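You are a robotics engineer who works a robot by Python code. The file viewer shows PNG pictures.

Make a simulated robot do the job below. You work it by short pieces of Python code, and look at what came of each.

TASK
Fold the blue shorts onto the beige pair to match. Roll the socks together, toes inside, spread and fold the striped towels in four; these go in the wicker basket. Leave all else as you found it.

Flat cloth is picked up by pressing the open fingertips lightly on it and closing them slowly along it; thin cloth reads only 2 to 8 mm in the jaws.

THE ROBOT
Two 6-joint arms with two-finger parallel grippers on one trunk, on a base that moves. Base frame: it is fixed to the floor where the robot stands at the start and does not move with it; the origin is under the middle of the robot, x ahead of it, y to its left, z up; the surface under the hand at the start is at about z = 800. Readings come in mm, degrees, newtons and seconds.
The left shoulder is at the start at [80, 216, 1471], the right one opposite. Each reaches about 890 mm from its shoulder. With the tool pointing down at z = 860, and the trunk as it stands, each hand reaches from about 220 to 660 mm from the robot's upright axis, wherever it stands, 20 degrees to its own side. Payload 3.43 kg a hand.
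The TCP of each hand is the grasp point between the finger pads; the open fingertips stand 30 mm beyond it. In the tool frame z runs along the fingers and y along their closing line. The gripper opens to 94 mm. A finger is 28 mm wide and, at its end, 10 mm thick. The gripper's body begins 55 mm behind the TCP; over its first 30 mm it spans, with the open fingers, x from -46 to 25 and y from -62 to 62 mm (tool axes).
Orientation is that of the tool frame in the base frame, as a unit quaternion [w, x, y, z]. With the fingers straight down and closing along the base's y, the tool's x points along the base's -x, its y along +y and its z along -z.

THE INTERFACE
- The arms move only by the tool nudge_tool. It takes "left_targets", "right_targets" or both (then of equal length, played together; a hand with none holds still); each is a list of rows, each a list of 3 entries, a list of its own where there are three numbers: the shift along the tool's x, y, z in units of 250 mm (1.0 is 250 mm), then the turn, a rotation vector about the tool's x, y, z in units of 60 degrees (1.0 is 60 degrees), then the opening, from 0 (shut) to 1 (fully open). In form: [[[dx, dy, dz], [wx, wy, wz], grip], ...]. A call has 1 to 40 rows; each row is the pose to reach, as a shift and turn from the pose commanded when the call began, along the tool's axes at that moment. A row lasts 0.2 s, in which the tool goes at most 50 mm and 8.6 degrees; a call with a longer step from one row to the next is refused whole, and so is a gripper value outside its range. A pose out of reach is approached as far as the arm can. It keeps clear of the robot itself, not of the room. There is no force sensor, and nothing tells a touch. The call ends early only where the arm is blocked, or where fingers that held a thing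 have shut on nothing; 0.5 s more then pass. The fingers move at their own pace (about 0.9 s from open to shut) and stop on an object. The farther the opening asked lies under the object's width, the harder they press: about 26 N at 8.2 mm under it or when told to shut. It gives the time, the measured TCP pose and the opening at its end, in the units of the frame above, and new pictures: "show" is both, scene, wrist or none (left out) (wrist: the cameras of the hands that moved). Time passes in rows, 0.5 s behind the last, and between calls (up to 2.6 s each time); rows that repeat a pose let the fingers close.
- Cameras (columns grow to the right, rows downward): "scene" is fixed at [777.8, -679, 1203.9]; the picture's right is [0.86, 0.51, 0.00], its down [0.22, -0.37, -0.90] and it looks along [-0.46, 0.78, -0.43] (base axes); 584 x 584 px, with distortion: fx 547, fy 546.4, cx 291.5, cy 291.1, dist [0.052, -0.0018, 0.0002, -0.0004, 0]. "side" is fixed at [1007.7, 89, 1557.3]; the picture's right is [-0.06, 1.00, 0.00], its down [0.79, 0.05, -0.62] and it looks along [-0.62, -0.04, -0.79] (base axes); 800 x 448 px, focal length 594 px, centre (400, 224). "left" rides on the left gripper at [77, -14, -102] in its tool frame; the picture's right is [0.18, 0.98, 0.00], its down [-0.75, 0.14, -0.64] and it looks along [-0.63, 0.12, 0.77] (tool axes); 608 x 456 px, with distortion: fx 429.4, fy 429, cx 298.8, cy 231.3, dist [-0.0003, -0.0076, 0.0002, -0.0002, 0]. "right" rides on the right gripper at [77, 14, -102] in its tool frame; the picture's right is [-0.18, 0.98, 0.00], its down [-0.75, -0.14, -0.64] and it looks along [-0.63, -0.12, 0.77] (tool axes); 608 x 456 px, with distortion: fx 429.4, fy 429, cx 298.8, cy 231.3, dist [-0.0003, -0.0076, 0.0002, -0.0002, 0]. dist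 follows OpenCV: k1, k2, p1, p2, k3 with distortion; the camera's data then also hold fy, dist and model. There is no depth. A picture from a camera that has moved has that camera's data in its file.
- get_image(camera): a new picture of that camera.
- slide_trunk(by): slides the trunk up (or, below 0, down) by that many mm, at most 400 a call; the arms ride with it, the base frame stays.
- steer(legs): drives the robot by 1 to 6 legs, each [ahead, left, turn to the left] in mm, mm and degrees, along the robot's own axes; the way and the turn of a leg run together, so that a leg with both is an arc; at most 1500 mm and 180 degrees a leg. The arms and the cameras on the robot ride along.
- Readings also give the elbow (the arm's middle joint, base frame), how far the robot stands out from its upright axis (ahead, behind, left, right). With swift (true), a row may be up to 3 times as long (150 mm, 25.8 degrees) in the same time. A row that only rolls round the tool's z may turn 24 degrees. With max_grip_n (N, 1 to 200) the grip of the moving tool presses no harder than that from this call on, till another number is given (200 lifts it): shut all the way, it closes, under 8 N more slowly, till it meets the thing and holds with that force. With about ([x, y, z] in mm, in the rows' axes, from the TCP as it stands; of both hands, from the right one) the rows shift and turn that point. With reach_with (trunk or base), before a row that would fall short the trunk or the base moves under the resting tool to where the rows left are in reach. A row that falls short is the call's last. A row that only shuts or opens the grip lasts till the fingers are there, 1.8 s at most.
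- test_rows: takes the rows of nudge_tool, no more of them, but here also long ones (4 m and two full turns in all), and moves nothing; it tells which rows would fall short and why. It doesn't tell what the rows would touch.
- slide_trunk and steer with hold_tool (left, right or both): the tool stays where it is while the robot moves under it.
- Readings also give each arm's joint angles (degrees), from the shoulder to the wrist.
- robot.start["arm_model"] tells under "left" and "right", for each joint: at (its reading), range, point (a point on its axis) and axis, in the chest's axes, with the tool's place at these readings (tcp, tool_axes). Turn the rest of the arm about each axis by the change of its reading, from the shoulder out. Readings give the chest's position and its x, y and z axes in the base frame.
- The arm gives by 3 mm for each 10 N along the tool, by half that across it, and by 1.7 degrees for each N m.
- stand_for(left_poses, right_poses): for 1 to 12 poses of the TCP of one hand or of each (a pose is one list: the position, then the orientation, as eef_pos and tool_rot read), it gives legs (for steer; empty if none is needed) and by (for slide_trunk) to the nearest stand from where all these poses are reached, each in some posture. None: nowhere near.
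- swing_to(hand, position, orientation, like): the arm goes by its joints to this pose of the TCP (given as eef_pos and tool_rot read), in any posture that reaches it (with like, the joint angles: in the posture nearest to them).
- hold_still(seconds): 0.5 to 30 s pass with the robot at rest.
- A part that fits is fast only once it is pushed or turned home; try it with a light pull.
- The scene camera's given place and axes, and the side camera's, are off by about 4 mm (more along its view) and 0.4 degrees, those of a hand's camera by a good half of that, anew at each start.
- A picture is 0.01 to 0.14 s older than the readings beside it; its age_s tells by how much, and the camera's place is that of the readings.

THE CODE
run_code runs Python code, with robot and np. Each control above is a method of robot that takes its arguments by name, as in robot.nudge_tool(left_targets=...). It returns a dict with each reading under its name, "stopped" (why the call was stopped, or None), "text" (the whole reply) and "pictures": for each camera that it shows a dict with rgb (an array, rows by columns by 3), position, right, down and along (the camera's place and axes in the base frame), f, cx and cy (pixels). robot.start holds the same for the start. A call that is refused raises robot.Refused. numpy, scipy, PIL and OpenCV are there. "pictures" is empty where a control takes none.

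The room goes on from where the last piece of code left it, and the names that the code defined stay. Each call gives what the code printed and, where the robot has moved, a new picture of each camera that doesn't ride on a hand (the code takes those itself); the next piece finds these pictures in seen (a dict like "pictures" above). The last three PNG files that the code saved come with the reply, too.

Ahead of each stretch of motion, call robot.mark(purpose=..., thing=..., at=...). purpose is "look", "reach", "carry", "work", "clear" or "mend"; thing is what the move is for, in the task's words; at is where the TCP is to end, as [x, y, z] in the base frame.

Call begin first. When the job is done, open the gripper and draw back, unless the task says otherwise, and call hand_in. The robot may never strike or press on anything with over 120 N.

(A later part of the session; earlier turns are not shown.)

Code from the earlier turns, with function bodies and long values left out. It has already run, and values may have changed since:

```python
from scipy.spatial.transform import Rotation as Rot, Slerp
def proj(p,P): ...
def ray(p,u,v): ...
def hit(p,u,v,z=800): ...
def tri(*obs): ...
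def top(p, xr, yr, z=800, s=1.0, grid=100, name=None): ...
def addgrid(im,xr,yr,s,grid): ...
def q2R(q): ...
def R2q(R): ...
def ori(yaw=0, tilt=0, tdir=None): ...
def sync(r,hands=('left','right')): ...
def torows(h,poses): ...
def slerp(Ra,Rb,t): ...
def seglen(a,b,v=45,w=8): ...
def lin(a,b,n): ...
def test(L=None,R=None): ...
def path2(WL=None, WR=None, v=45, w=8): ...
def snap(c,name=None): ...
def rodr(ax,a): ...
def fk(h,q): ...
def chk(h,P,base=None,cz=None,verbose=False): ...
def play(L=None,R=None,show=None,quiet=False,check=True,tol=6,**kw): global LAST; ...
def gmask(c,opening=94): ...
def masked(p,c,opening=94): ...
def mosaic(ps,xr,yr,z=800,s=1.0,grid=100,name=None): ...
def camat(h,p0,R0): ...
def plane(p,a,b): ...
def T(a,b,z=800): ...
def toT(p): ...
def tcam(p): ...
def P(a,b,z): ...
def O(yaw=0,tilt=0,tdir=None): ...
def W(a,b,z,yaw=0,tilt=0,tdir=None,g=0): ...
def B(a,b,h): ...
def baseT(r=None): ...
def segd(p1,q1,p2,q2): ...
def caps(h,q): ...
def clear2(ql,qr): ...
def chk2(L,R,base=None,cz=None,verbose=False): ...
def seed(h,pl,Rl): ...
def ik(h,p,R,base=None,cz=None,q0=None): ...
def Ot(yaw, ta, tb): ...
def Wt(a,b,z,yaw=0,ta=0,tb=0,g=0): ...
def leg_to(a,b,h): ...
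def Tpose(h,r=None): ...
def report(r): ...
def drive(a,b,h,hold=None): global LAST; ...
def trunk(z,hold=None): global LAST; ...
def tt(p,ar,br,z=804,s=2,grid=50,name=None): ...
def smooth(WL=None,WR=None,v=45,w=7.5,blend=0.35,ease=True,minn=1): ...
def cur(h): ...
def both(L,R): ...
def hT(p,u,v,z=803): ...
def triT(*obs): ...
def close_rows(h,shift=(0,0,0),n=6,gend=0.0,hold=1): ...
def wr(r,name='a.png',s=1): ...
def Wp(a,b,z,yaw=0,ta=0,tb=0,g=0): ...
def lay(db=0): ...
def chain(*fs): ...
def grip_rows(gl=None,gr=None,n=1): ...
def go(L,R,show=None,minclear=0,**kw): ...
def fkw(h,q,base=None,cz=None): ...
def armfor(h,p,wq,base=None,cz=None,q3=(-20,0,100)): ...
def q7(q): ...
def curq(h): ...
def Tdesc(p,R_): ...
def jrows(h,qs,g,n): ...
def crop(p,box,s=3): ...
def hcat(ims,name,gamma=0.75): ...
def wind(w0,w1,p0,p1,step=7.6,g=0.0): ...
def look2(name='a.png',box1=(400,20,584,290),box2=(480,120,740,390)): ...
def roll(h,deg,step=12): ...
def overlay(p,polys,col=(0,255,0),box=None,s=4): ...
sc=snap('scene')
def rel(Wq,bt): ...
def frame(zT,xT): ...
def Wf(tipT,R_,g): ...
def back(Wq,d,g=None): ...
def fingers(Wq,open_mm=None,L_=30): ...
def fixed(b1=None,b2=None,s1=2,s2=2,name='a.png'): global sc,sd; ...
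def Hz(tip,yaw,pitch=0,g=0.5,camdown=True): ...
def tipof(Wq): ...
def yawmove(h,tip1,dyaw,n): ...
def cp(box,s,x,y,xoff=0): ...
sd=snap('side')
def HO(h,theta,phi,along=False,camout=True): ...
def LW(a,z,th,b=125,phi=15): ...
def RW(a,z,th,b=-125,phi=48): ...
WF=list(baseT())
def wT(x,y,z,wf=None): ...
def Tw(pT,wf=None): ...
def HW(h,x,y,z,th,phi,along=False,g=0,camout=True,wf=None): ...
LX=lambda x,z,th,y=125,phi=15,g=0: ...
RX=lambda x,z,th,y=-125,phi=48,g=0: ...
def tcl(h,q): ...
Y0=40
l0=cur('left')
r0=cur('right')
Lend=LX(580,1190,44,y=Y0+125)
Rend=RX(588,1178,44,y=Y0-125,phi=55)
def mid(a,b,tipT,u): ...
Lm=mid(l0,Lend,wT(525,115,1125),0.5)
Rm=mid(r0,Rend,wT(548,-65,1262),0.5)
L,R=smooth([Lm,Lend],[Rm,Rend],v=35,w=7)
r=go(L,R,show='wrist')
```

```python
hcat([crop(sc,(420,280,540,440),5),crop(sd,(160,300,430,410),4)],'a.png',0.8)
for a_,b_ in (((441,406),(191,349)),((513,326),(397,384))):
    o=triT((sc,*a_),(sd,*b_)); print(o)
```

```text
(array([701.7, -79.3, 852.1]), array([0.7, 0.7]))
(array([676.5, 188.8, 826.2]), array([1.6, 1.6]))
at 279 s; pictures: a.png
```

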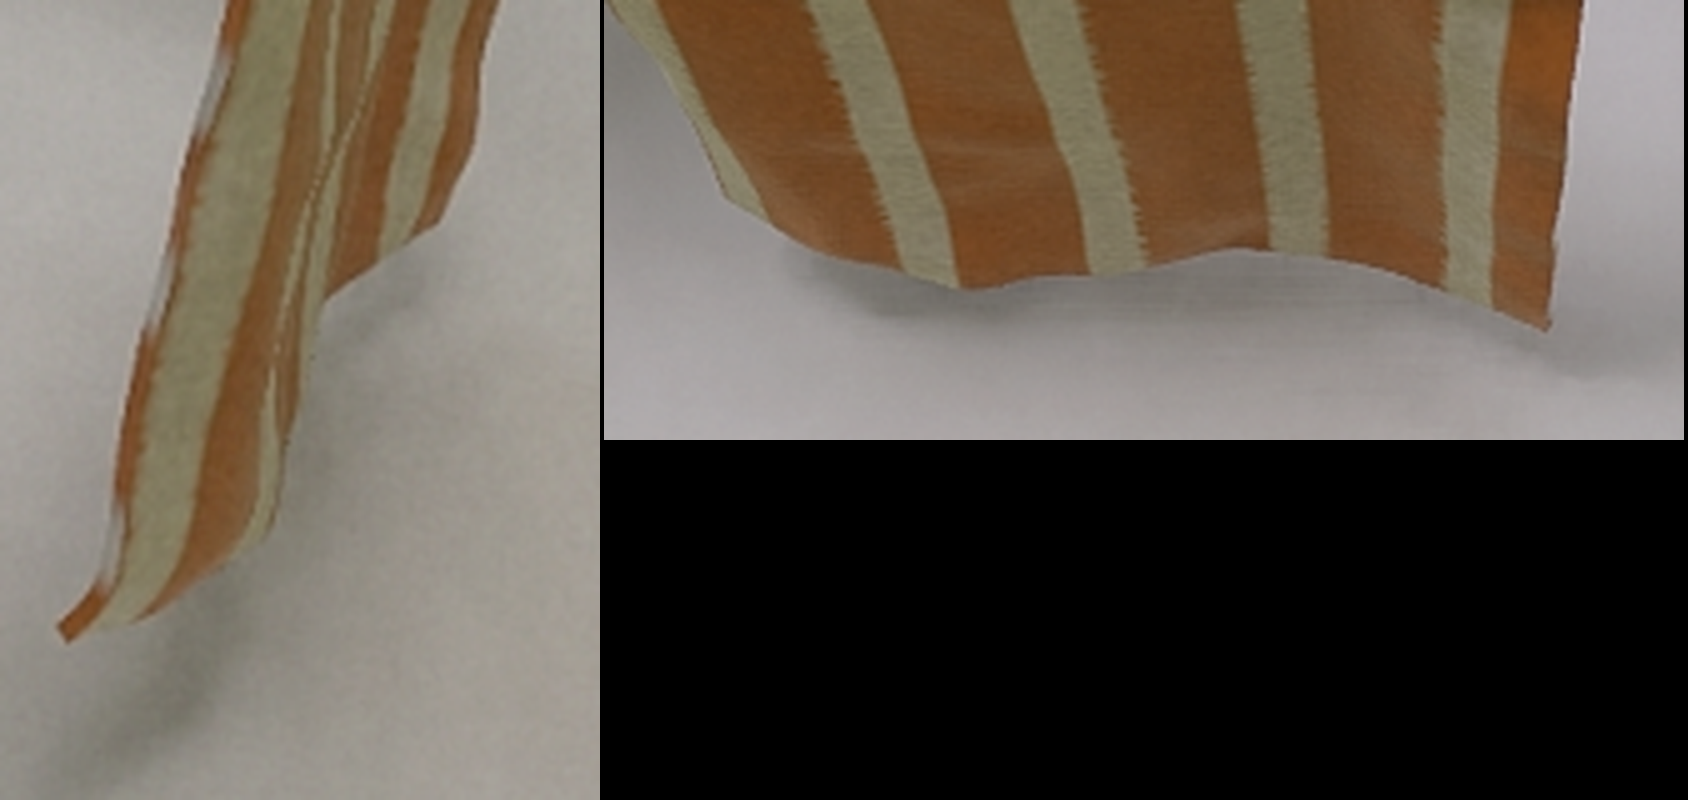

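```python
yl,yr=Y0+125,Y0-125
WL=[LX(650,1188,44,y=yl),LX(545,1125,38,y=yl),LX(335,908,25,y=yl),LX(268,826,14,y=yl)]
WR=[RX(660,1160,44,y=yr,phi=55),RX(555,1097,38,y=yr,phi=55),RX(350,888,25,y=yr,phi=47),RX(290,826,14,y=yr,phi=43)]
L,R=smooth(WL,WR,v=32,w=7)
print(len(L),chk2(L,R)); t=test(L,R)
robot.mark(purpose='work',thing='orange striped towel (spread flat on the table)',at=[float(v) for v in WL[-1][0]])
r=go(L,R,show='wrist')
wr(r,'b.png',1.3)
fixed((100,100,584,500),(50,50,650,448),1.6,1.8)
```

```text
20 {'err': 0.2, 'marg': 10.2, 'arm': 220.4, 'trunk': 34.0, 'elbz': 1061.0}
every row is in reach
20 rows {'err': 0.2, 'marg': 10.2, 'arm': 220.4, 'trunk': 34.0, 'elbz': 1061.0} every row is in reach
left T[337.1 154.5 853.6] z-axis [0.27, -0.22, -0.94] y-axis [0.96, 0.15, 0.24] grip 3.0 err [-0.2  0.7 -0.5] j [5, -35, 121, 17, -74, -100]
right T[ 405.4 -116.2  846.9] z-axis [0.06, 0.7, -0.71] y-axis [0.96, 0.16, 0.24] grip 3.6 err [ 0.3  0.8 -0.4] j [10, -27, 107, 46, -80, 66]
t 285.8 baseT [107.2 -58.4   9.2] chest z 1425.1 stopped None
at 286 s; pictures: scene, side, b.png, a.png
```

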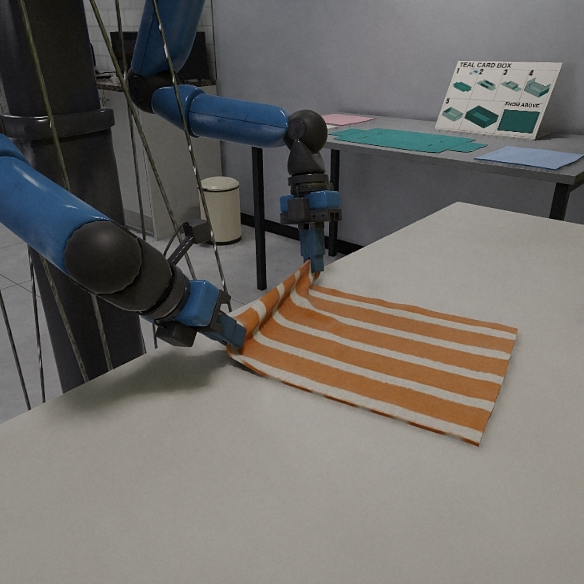

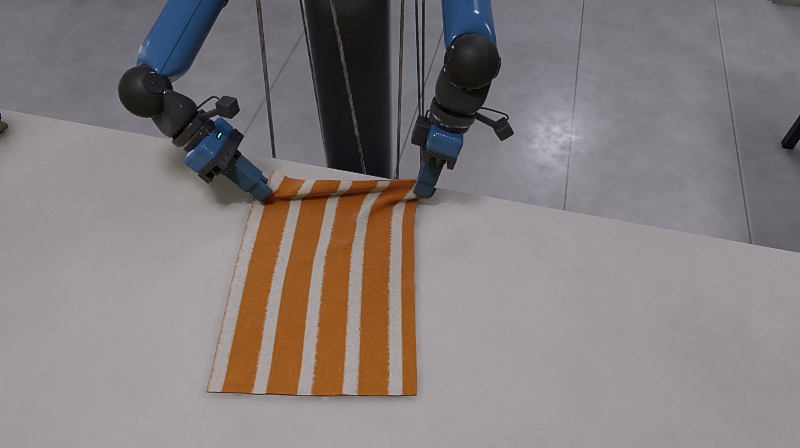

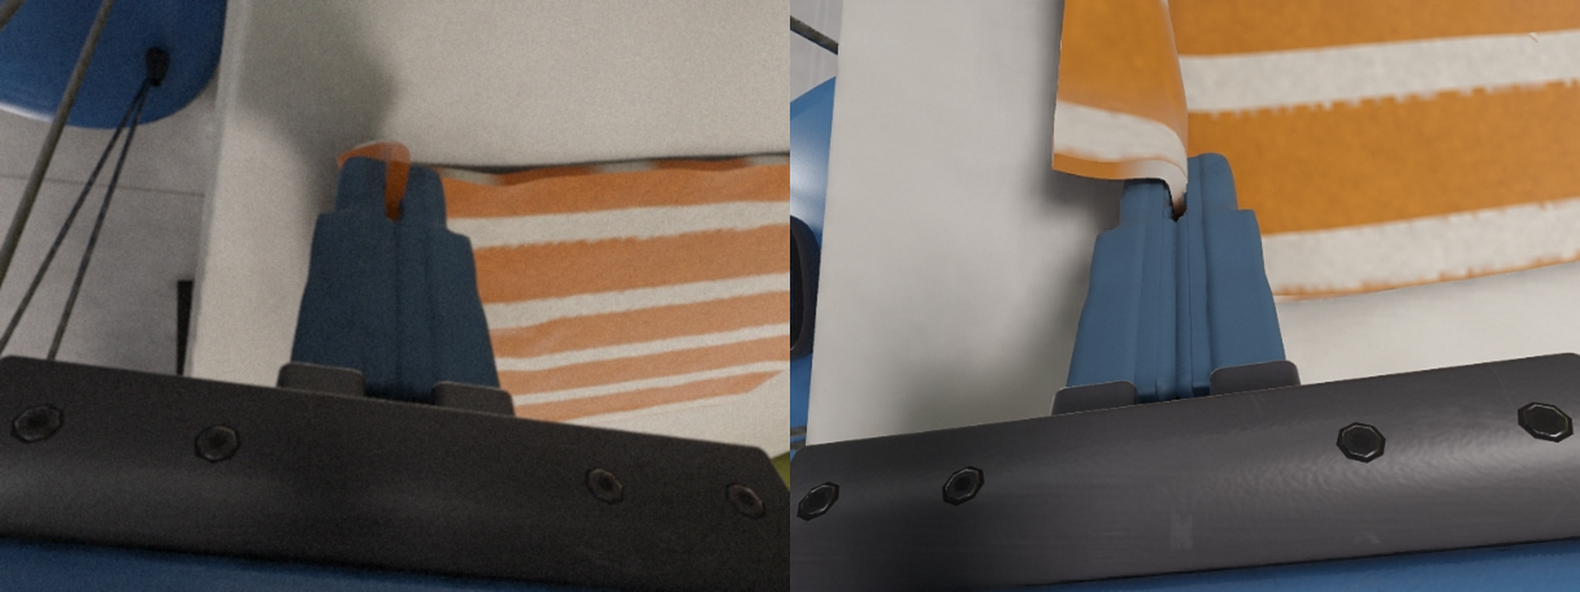

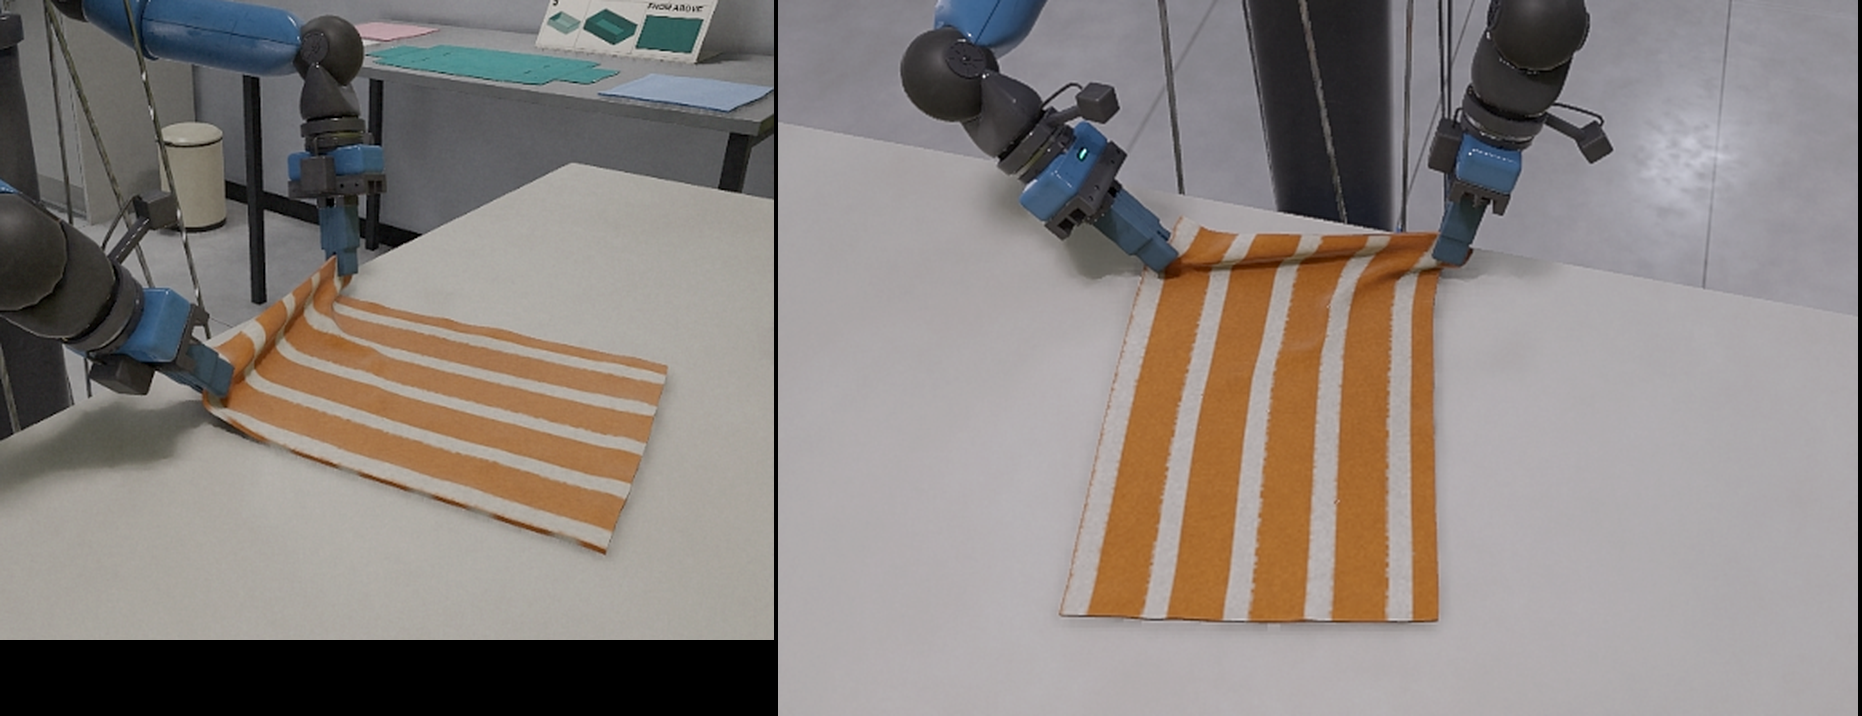

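```python
b1=(190,160,440,410); b2=(210,240,530,460)
hcat([crop(sd,b1,3.6),crop(sc,b2,3)],'a.png',0.8)
for nm,a_,b_ in (('farR',(479,445),(206.5,391.5)),('farL',(517,328.5),(416.5,394.5))):
    X,res=triT((sc,*a_),(sd,*b_)); print(nm,X,res,Tw(X),Tw(hT(sd,*b_,803)),Tw(hT(sc,*a_,803)))
```

```text
farR [736.7 -54.4 806. ] [0.8 0.8] [622.  -96.7 806. ] [620.  -97.8 803. ] [622.2 -93.3 803. ]
farL [676.3 215.1 810. ] [0.3 0.3] [605.5 179.  810. ] [602.3 179.  803. ] [604.2 192.4 803. ]
at 286 s; pictures: a.png
```

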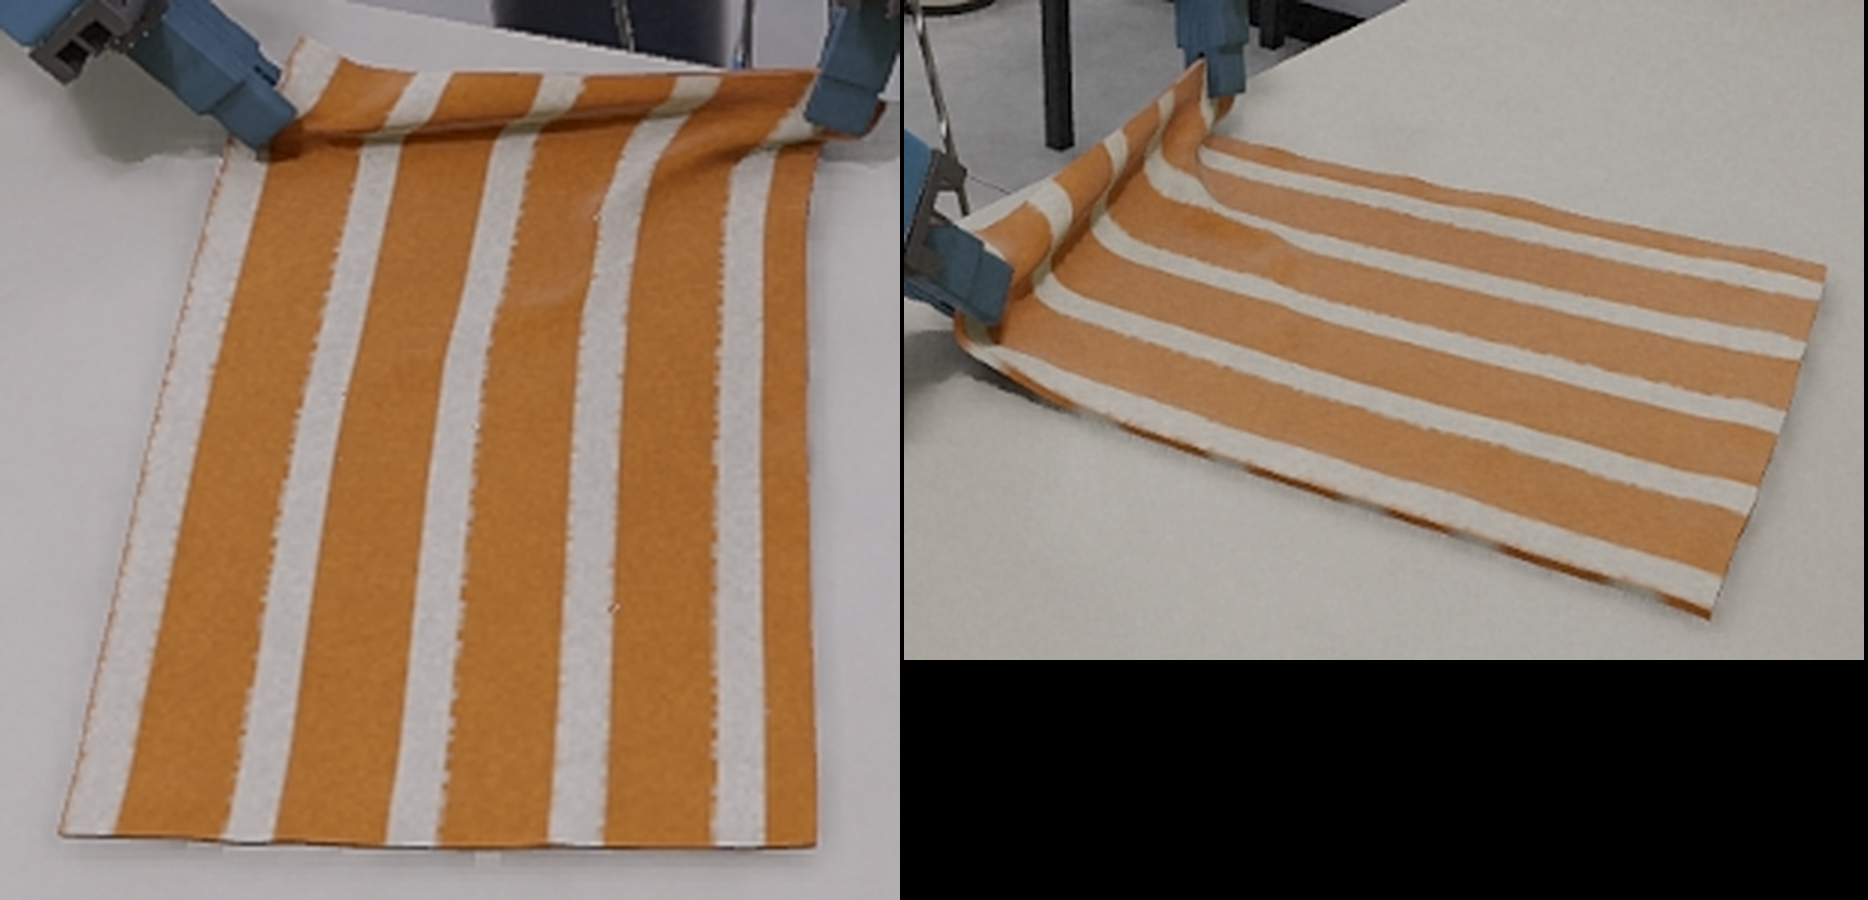

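```python
WL=[LX(318,888,14,y=160),LX(415,925,8,y=157),LX(520,885,-6,y=157),LX(572,824,-15,y=159)]
WR=[RX(338,878,14,y=-90,phi=43),RX(428,910,8,y=-91,phi=43),RX(522,876,-6,y=-89,phi=43),RX(570,826,-13,y=-86,phi=42)]
L,R=smooth(WL,WR,v=32,w=7,blend=0.45)
robot.mark(purpose='work',thing='orange striped towel (first fold)',at=[float(v) for v in WL[-1][0]])
r=go(L,R,show='wrist')
wr(r,'b.png',1.3)
fixed((250,180,584,500),(130,180,530,448),2.4,2.6)
```

```text
14 rows {'err': 0.1, 'marg': 8.3, 'arm': 214.3, 'trunk': 36.8, 'elbz': 1061.1} every row is in reach
left T[652.8 199.9 852.2] z-axis [-0.21, -0.3, -0.93] y-axis [0.95, 0.15, -0.26] grip 3.0 err [0.2 1.  0.2] j [0, 40, 33, 15, -88, -91]
right T[691.1 -70.5 847.7] z-axis [-0.27, 0.63, -0.73] y-axis [0.96, 0.16, -0.22] grip 3.6 err [-0.7  0.7 -0. ] j [3, 41, 22, 42, -81, 78]
t 289.2 baseT [107.1 -58.5   9.2] chest z 1425.1 stopped None
at 290 s; pictures: scene, side, b.png, a.png
```

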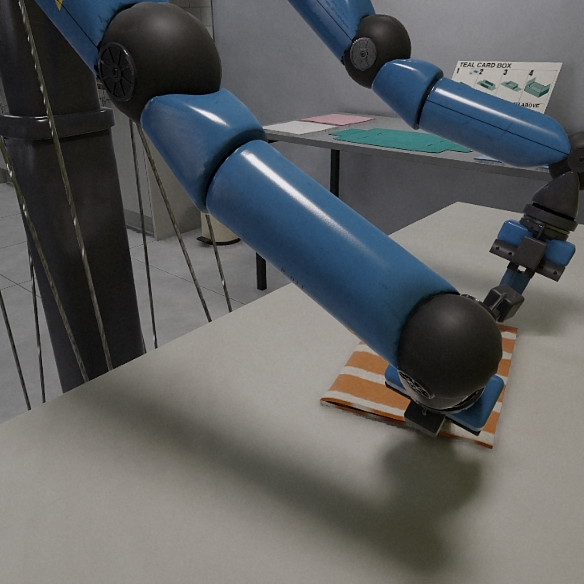

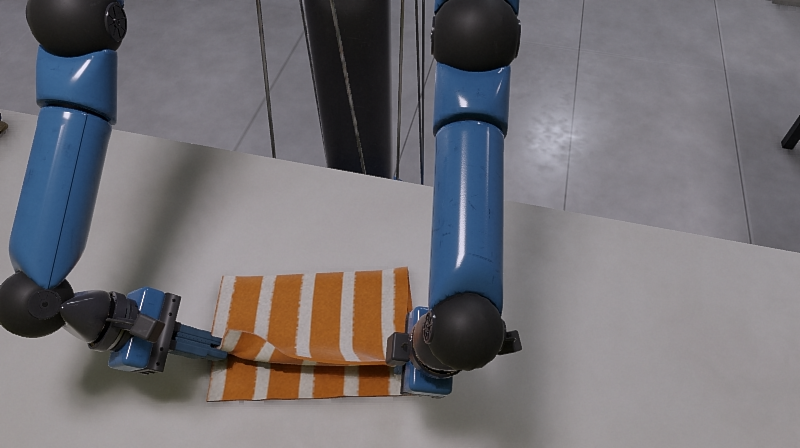

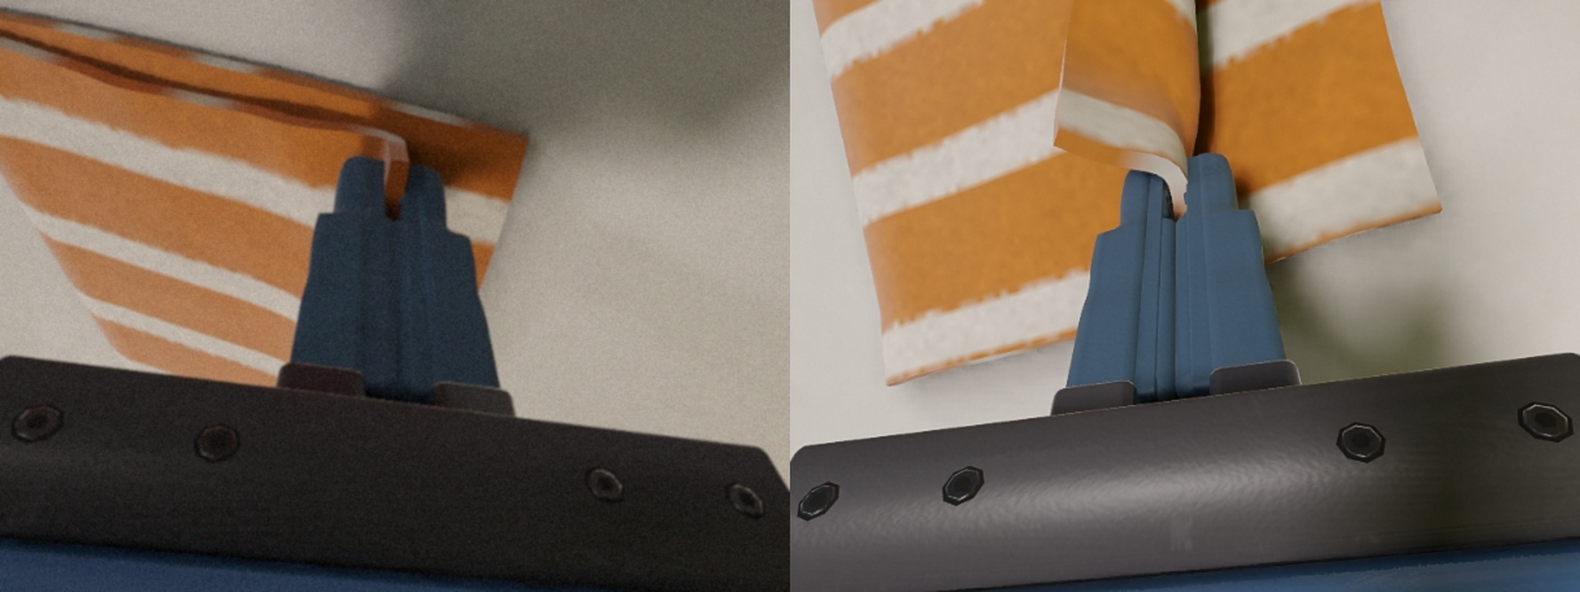

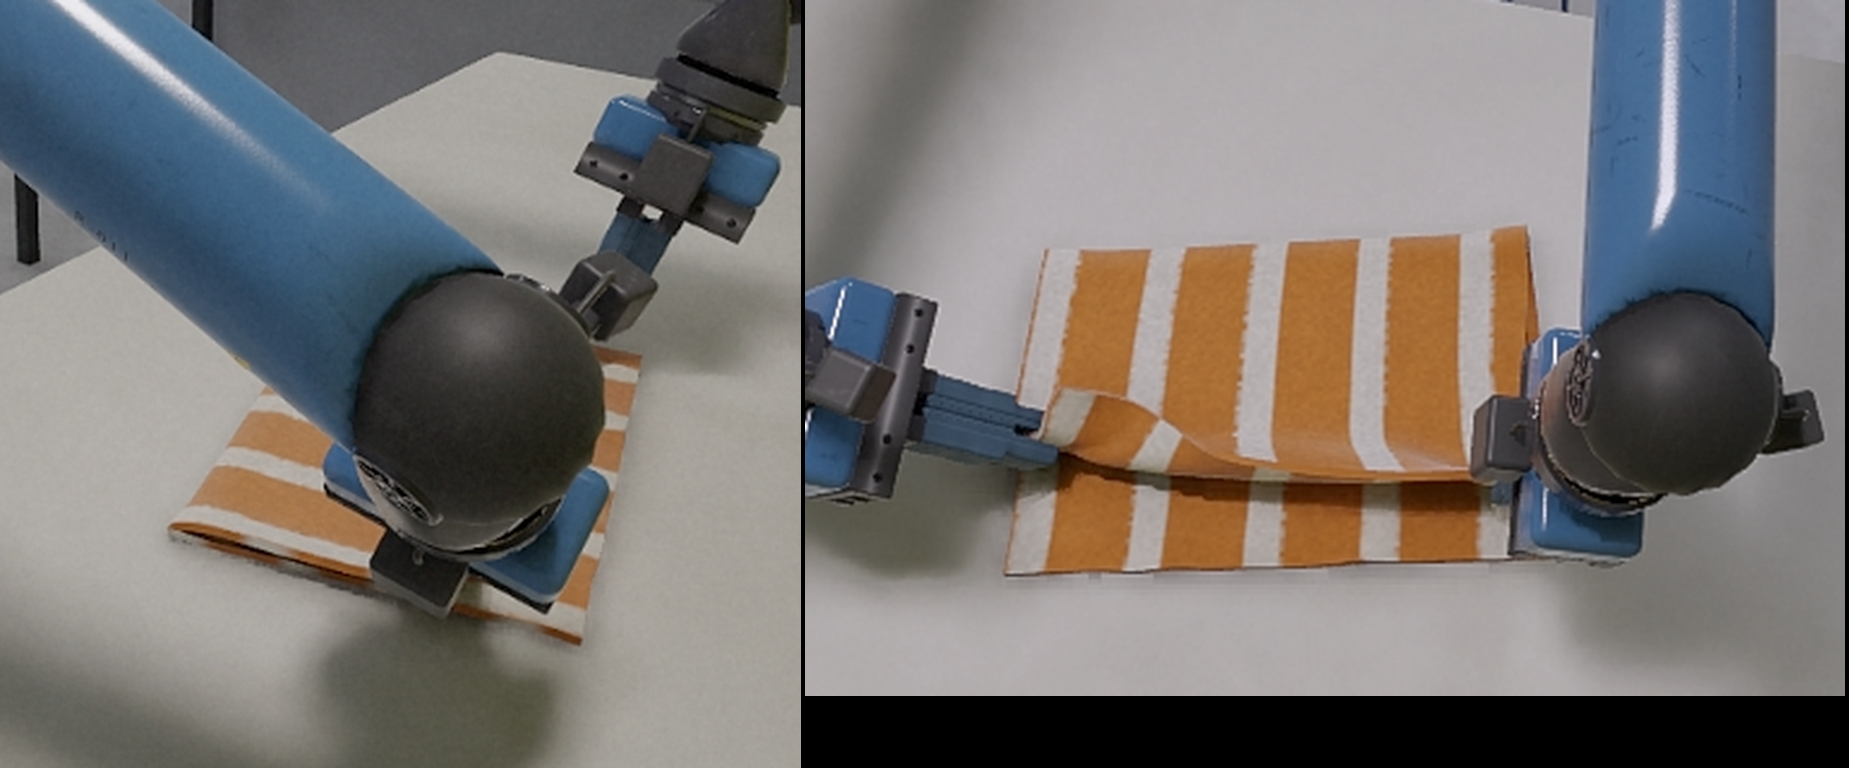

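```python
pr=r['pictures']['right']; pl=r['pictures']['left']
print('farR',Tw(hT(sd,207,401,803)),Tw(hT(pr,501,161,803)))
print('farL',Tw(hT(pl,407,103,803)),Tw(hT(sc,517,328,807)))
print('foldR',Tw(hT(sd,222.5,276,812)),Tw(hT(pr,75,296,808)),'foldL',Tw(hT(sd,407,267,812)))
X,res=triT((pr,203,112),(sd,228,330)); print('flap corner',Tw(X),res)
print(Tw(np.array(tipof(cur('right')))),Tw(np.array(tipof(cur('left')))))
hcat([crop(sd,(180,250,450,420),4),crop(pr,(100,0,540,330),2)],'a.png',0.8)
for cz in (1425,1390,1360):
    for th,ph in ((-25,42),(-35,42),(-45,42),(-35,30),(-45,30)):
        q,e,m,_=ik('right',*RX(583,826,th,y=-86,phi=ph)[:2],cz=cz); ql,e1,m1,_=ik('left',*LX(572,822,th,y=159)[:2],cz=cz); print(cz,th,ph,round(e),round(m),' L',round(e1),round(m1))
```

```text
farR [632.6 -93.5 803. ] [635.3 -95.6 803. ]
farL [601.  181.6 803. ] [604.7 186.2 807. ]
foldR [ 445.6 -120.7  812. ] [ 439.5 -123.6  808. ] foldL [407.9 152.5 812. ]
flap corner [554.9 -72.8 859.1] [1.8 1.8]
[570. -86. 826.] [572. 159. 824.]
1425 -25 42 42 23  L 24 18
1425 -35 42 70 16  L 63 12
1425 -45 42 100 9  L 99 3
1425 -35 30 69 15  L 63 12
1425 -45 30 103 7  L 99 3
1390 -25 42 22 20  L 7 17
1390 -35 42 51 14  L 45 9
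1390 -45 42 81 7  L 82 1
1390 -35 30 51 12  L 45 9
1390 -45 30 85 5  L 82 1
1360 -25 42 5 6  L 0 14
1360 -35 42 36 12  L 31 6
1360 -45 42 65 5  L 64 0
1360 -35 30 37 10  L 31 6
1360 -45 30 71 3  L 64 0
at 290 s; pictures: a.png
```

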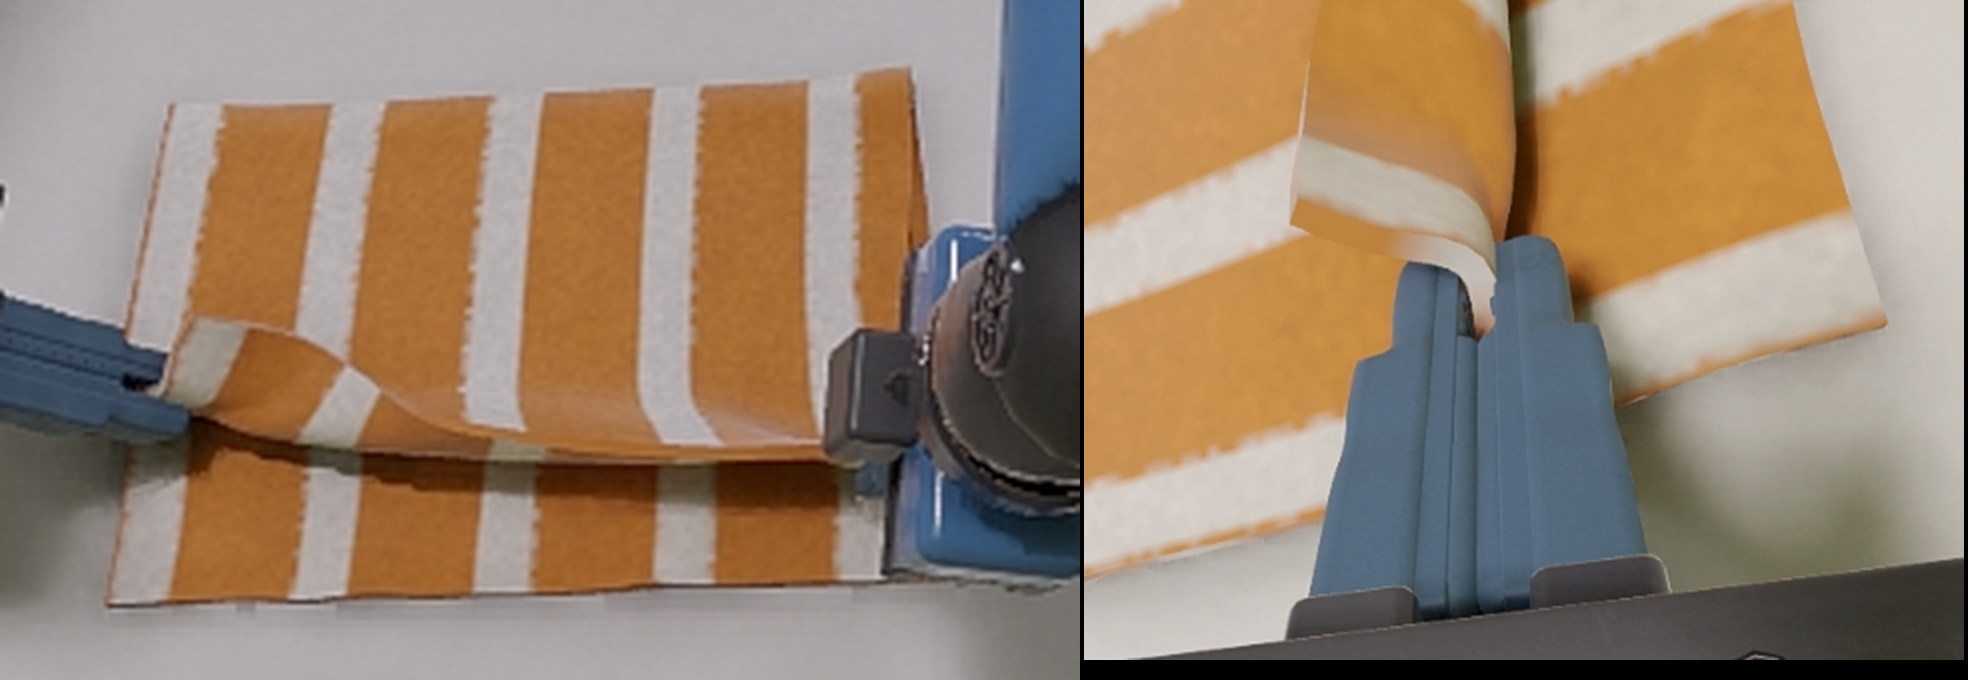

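```python
def WW(x,y,z,yaw=0,ta=0,tb=0,g=0,wf=None):
    wf=wf or WF
    return Wf(wT(x,y,z,wf),Rot.from_euler('z',wf[2],degrees=True)*Ot(yaw,ta,tb),g)
def pair(l,r_,base=None,cz=None):
    ql,e1,m1,_=ik('left',l[0],l[1],base,cz); qr,e2,m2,_=ik('right',r_[0],r_[1],base,cz)
    return f"L{np.round(ql).astype(int)} e{e1:.0f} m{m1:.0f} R{np.round(qr).astype(int)} e{e2:.0f} m{m2:.0f} clr{np.round(clear2(ql,qr))}"
print({h:[j['range'] for j in (robot.start['arm_model'][h]['joints'] if 'joints' in robot.start['arm_model'][h] else [])] for h in ('left','right')})
for taL,taR in ((0,20),(0,30),(-8,20),(-8,30),(0,40)):
    l=WW(593,40,802,8,taL,0,.6); r_=WW(450,19,802,8,taR,0,.6)
    print(taL,taR,'leftfar ',pair(l,r_))
    l=WW(450,19,802,8,taR,0,.6); r_=WW(593,40,802,8,taL,0,.6)
    print(taL,taR,'rightfar',pair(l,r_))
```

```text
{'left': [], 'right': []}
0 20 leftfar  L[-19  37  38   0 -75  27] e0 m36 R[-39   3  86 -13 -74  33] e0 m41 clr[26. 56.]
0 20 rightfar L[-34  -1  90 -12 -73  44] e0 m42 R[-26  55   2   0 -56  18] e9 m0 clr[26. 62.]
0 30 leftfar  L[-19  37  38   0 -75  27] e0 m36 R[-43  -1  87 -22 -65  40] e0 m50 clr[49. 58.]
0 30 rightfar L[-38  -5  92 -20 -64  51] e0 m51 R[-26  55   2   0 -56  18] e9 m0 clr[45. 64.]
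-8 20 leftfar  L[-18  44  26   2 -76  25] e10 m24 R[-39   3  86 -13 -74  33] e0 m41 clr[45. 56.]
-8 20 rightfar L[-34  -1  90 -12 -73  44] e0 m42 R[-25  44  27   3 -78  16] e35 m25 clr[29. 62.]
-8 30 leftfar  L[-18  44  26   2 -76  25] e10 m24 R[-43  -1  87 -22 -65  40] e0 m50 clr[65. 58.]
-8 30 rightfar L[-38  -5  92 -20 -64  51] e0 m51 R[-25  44  27   3 -78  16] e35 m25 clr[53. 64.]
0 40 leftfar  L[-19  37  38   0 -75  27] e0 m36 R[-47  -4  86 -34 -58  51] e0 m57 clr[66. 50.]
0 40 rightfar L[-42  -8  91 -32 -55  62] e0 m56 R[-26  55   2   0 -56  18] e9 m0 clr[62. 58.]
at 290 s; pictures: none, as the robot has not moved
```

```python
f1=lambda:(lin(cur('left'),LX(572,822,-15,y=159,g=0.45),3),lin(cur('right'),RX(579,825,-10,y=-85,phi=42,g=0.45),3))
WL=[LX(600,852,-4,y=161,g=0.5),WW(595,130,905,-60,3,-8,0.6),WW(585,50,905,8,3,0,0.6)]
WR=[RX(606,856,0,y=-83,phi=40,g=0.5),WW(540,-70,910,-60,10,25,0.6),WW(435,12,905,8,22,0,0.6)]
print(Tdesc(cur('left')) if False else '', np.round((WL[0][1].inv()*WL[1][1]).magnitude()*57.3),np.round((WR[0][1].inv()*WR[1][1]).magnitude()*57.3))
f2=lambda:smooth(WL,WR,v=40,w=8)
L,R=chain(f1,f2); print(len(L),chk2(L,R)); t=test(L,R)
```

```text
30.0 38.0
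20 {'err': 0.1, 'marg': 17.9, 'arm': 4.1, 'trunk': 58.0, 'elbz': 1062.9}
every row is in reach
at 290 s; pictures: scene, side
```

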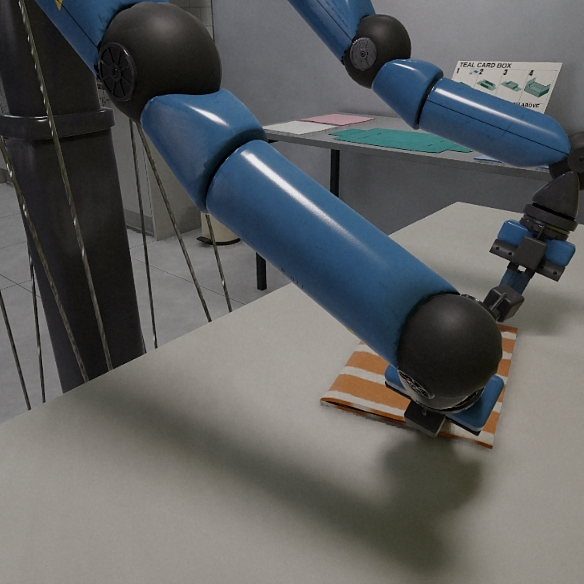

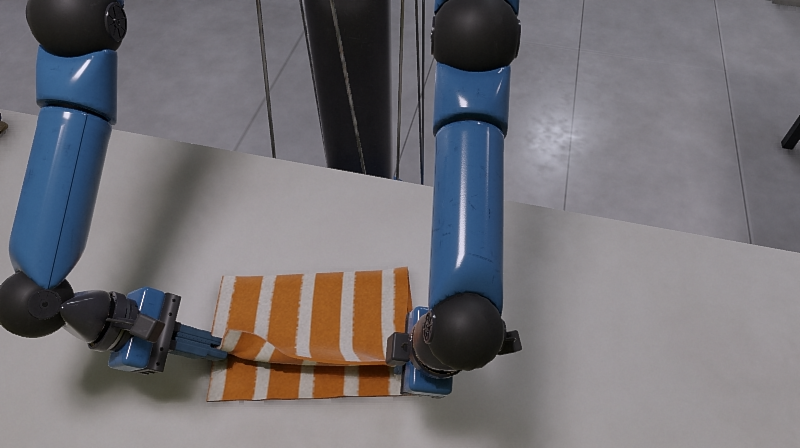

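```python
WL=[LX(600,852,-4,y=161,g=0.5),WW(600,150,915,-45,3,-10,0.6)]
WR=[RX(606,856,0,y=-83,phi=40,g=0.5),WW(520,-85,915,-45,12,20,0.6)]
L,R=chain(f1,lambda:smooth(WL,WR,v=40,w=8))
robot.mark(purpose='clear',thing='orange striped towel (let go of the first fold)',at=[float(v) for v in WL[-1][0]])
r=go(L,R,show='wrist')
wr(r,'b.png',1.3)
fixed((250,180,584,500),(130,180,530,448),2.4,2.6)
```

```text
13 rows {'err': 0.1, 'marg': 16.4, 'arm': 169.3, 'trunk': 72.6, 'elbz': 1070.3} every row is in reach
left T[673.3 191.3 944. ] z-axis [0.08, -0.16, -0.98] y-axis [0.59, 0.8, -0.09] grip 57.4 err [ 0.1  0.9 -0.5] j [-3, 26, 76, 10, -98, -40]
right T[630.5 -69.7 942.5] z-axis [0.15, 0.37, -0.92] y-axis [0.56, 0.74, 0.38] grip 55.2 err [ 0.8  0.5 -0. ] j [-7, 7, 100, 18, -92, 56]
t 292.9 baseT [107.1 -58.5   9.2] chest z 1425.1 stopped None
at 293 s; pictures: scene, side, b.png, a.png
```

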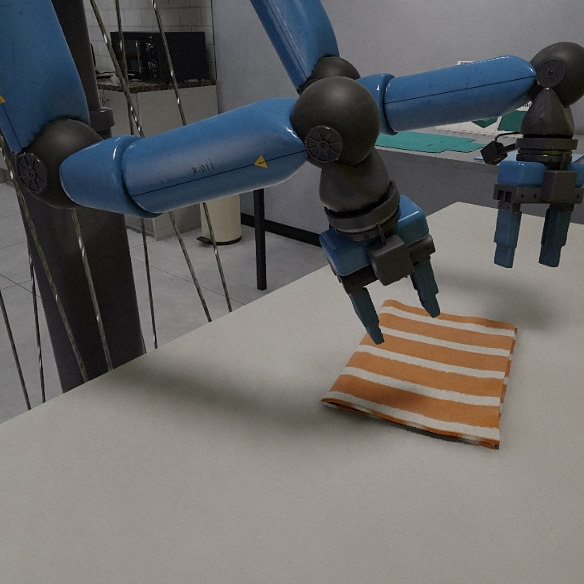

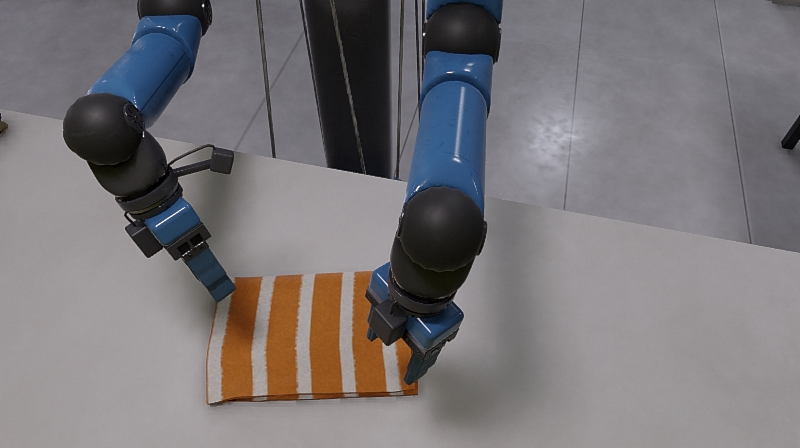

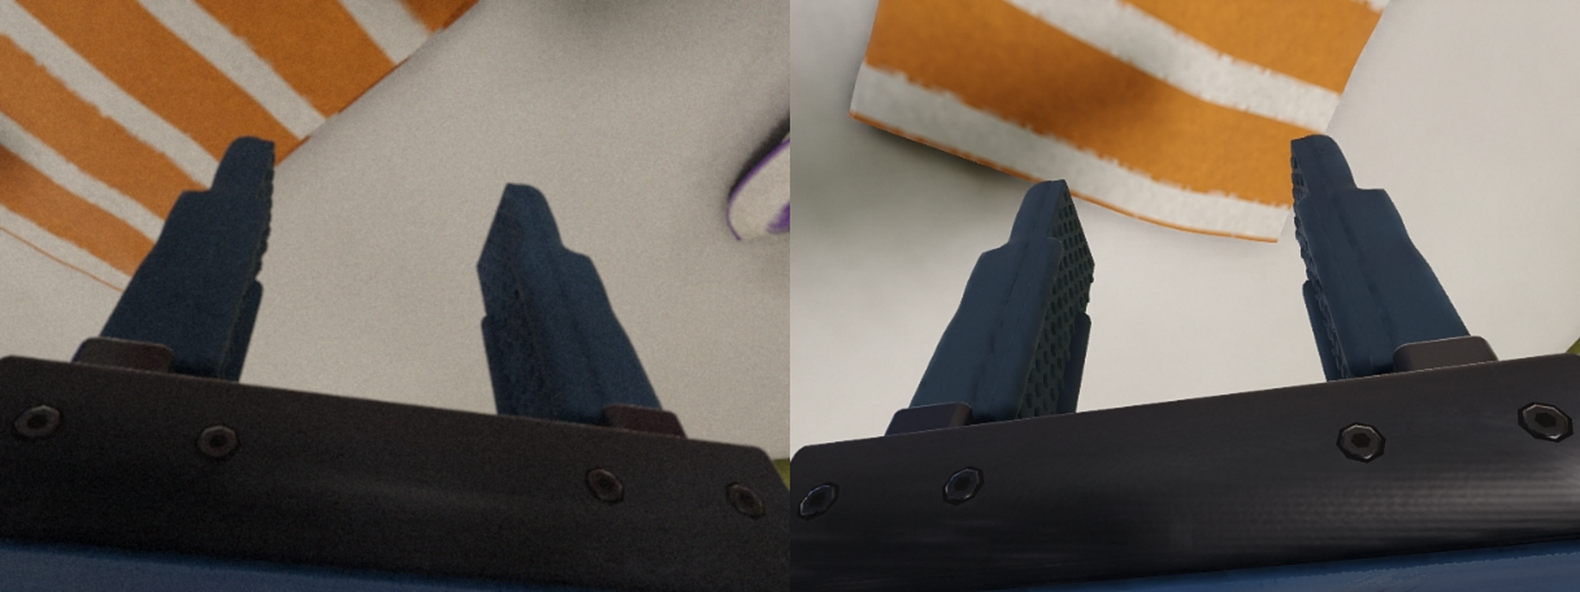

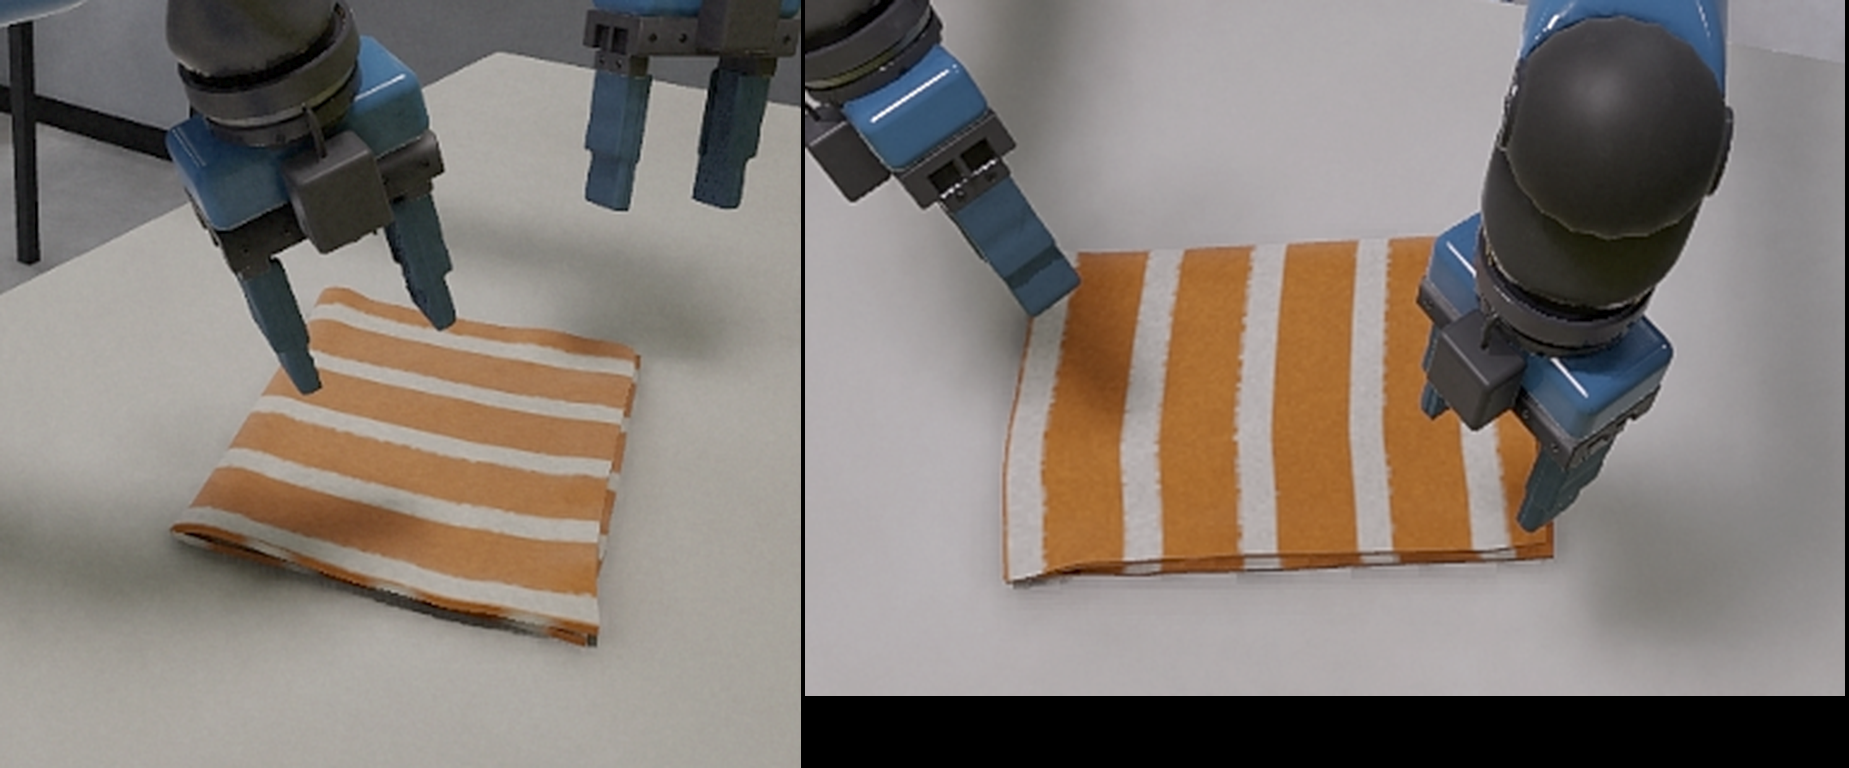

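```python
def det(l,r_):
    ql=ik('left',l[0],l[1])[0]; qr=ik('right',r_[0],r_[1])[0]
    nm=['up','fore','wrist','body','fing','cam']
    o=sorted((round(segd(a[0],a[1],b[0],b[1])-a[2]-b[2]),nm[i],nm[j]) for i,a in enumerate(caps('left',ql)) for j,b in enumerate(caps('right',qr)))
    return o[:3]
for p_ in ((207,404),(417,394),(232,276)): print(Tw(hT(sd,*p_,805)))
for p_ in ((321,403),(385,299.5),(499,443),(517,327)): print('sc',Tw(hT(sc,*p_,812)))
for taL,taR in ((0,20),(-3,20),(-3,24),(0,26)):
  for z in (802,860,945):
    l=WW(592,40,z,8,taL,0,.6); r_=WW(453,20,z+4,8,taR,0,.6)
    print(taL,taR,z,pair(l,r_),det(l,r_))
```

```text
[637.3 -91.7 805. ]
[602.4 179.6 805. ]
[ 440.1 -109.3  805. ]
sc [ 450.1 -129.1  812. ]
sc [407.1 163.6 812. ]
sc [640.5 -90.3 812. ]
sc [605.2 179.5 812. ]
0 20 802 L[-19  36  39   0 -75  27] e0 m37 R[-39   3  86 -13 -74  33] e0 m41 clr[20. 56.] [(20, 'fore', 'fore'), (22, 'fore', 'wrist'), (26, 'cam', 'body')]
0 20 860 L[-19  32  57   0 -89  27] e0 m26 R[-39   3  97 -12 -84  30] e0 m31 clr[-6. 56.] [(-6, 'fore', 'fore'), (-4, 'fore', 'wrist'), (26, 'cam', 'body')]
0 20 945 L[ -19   32   72    0 -104   27] e0 m11 R[-39   6 109 -13 -99  27] e0 m16 clr[-14.  56.] [(-14, 'fore', 'wrist'), (-13, 'fore', 'fore'), (21, 'fore', 'body')]
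-3 20 802 L[-19  41  30   1 -74  26] e0 m28 R[-39   3  86 -13 -74  33] e0 m41 clr[34. 56.] [(34, 'cam', 'body'), (34, 'cam', 'wrist'), (34, 'fore', 'fore')]
-3 20 860 L[-19  35  52   1 -90  26] e0 m25 R[-39   3  97 -12 -84  30] e0 m31 clr[-0. 56.] [(0, 'fore', 'fore'), (2, 'fore', 'wrist'), (34, 'cam', 'body')]
-3 20 945 L[ -19   34   68    1 -105   27] e0 m10 R[-39   6 109 -13 -99  27] e0 m16 clr[-11.  56.] [(-11, 'fore', 'wrist'), (-10, 'fore', 'fore'), (24, 'fore', 'body')]
-3 24 802 L[-19  41  30   1 -74  26] e0 m28 R[-40   2  87 -16 -71  35] e0 m44 clr[42. 56.] [(42, 'cam', 'body'), (42, 'cam', 'wrist'), (45, 'fore', 'fore')]
-3 24 860 L[-19  35  52   1 -90  26] e0 m25 R[-40   1  98 -15 -81  32] e0 m34 clr[ 9. 57.] [(9, 'fore', 'fore'), (11, 'fore', 'wrist'), (39, 'up', 'fore')]
-3 24 945 L[ -19   34   68    1 -105   27] e0 m10 R[-40   4 111 -15 -96  28] e0 m19 clr[-6. 55.] [(-6, 'fore', 'fore'), (-5, 'fore', 'wrist'), (24, 'up', 'fore')]
0 26 802 L[-19  36  39   0 -75  27] e0 m37 R[-41   1  88 -18 -69  37] e0 m46 clr[36. 57.] [(36, 'fore', 'fore'), (37, 'cam', 'body'), (37, 'cam', 'wrist')]
0 26 860 L[-19  32  57   0 -89  27] e0 m26 R[-41   0  98 -17 -79  33] e0 m36 clr[ 7. 57.] [(7, 'fore', 'fore'), (9, 'fore', 'wrist'), (37, 'cam', 'body')]
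0 26 945 L[ -19   32   72    0 -104   27] e0 m11 R[-41   3 111 -17 -94  29] e0 m21 clr[-6. 55.] [(-6, 'fore', 'wrist'), (-5, 'fore', 'fore'), (24, 'fore', 'body')]
at 293 s; pictures: none, as the robot has not moved
```

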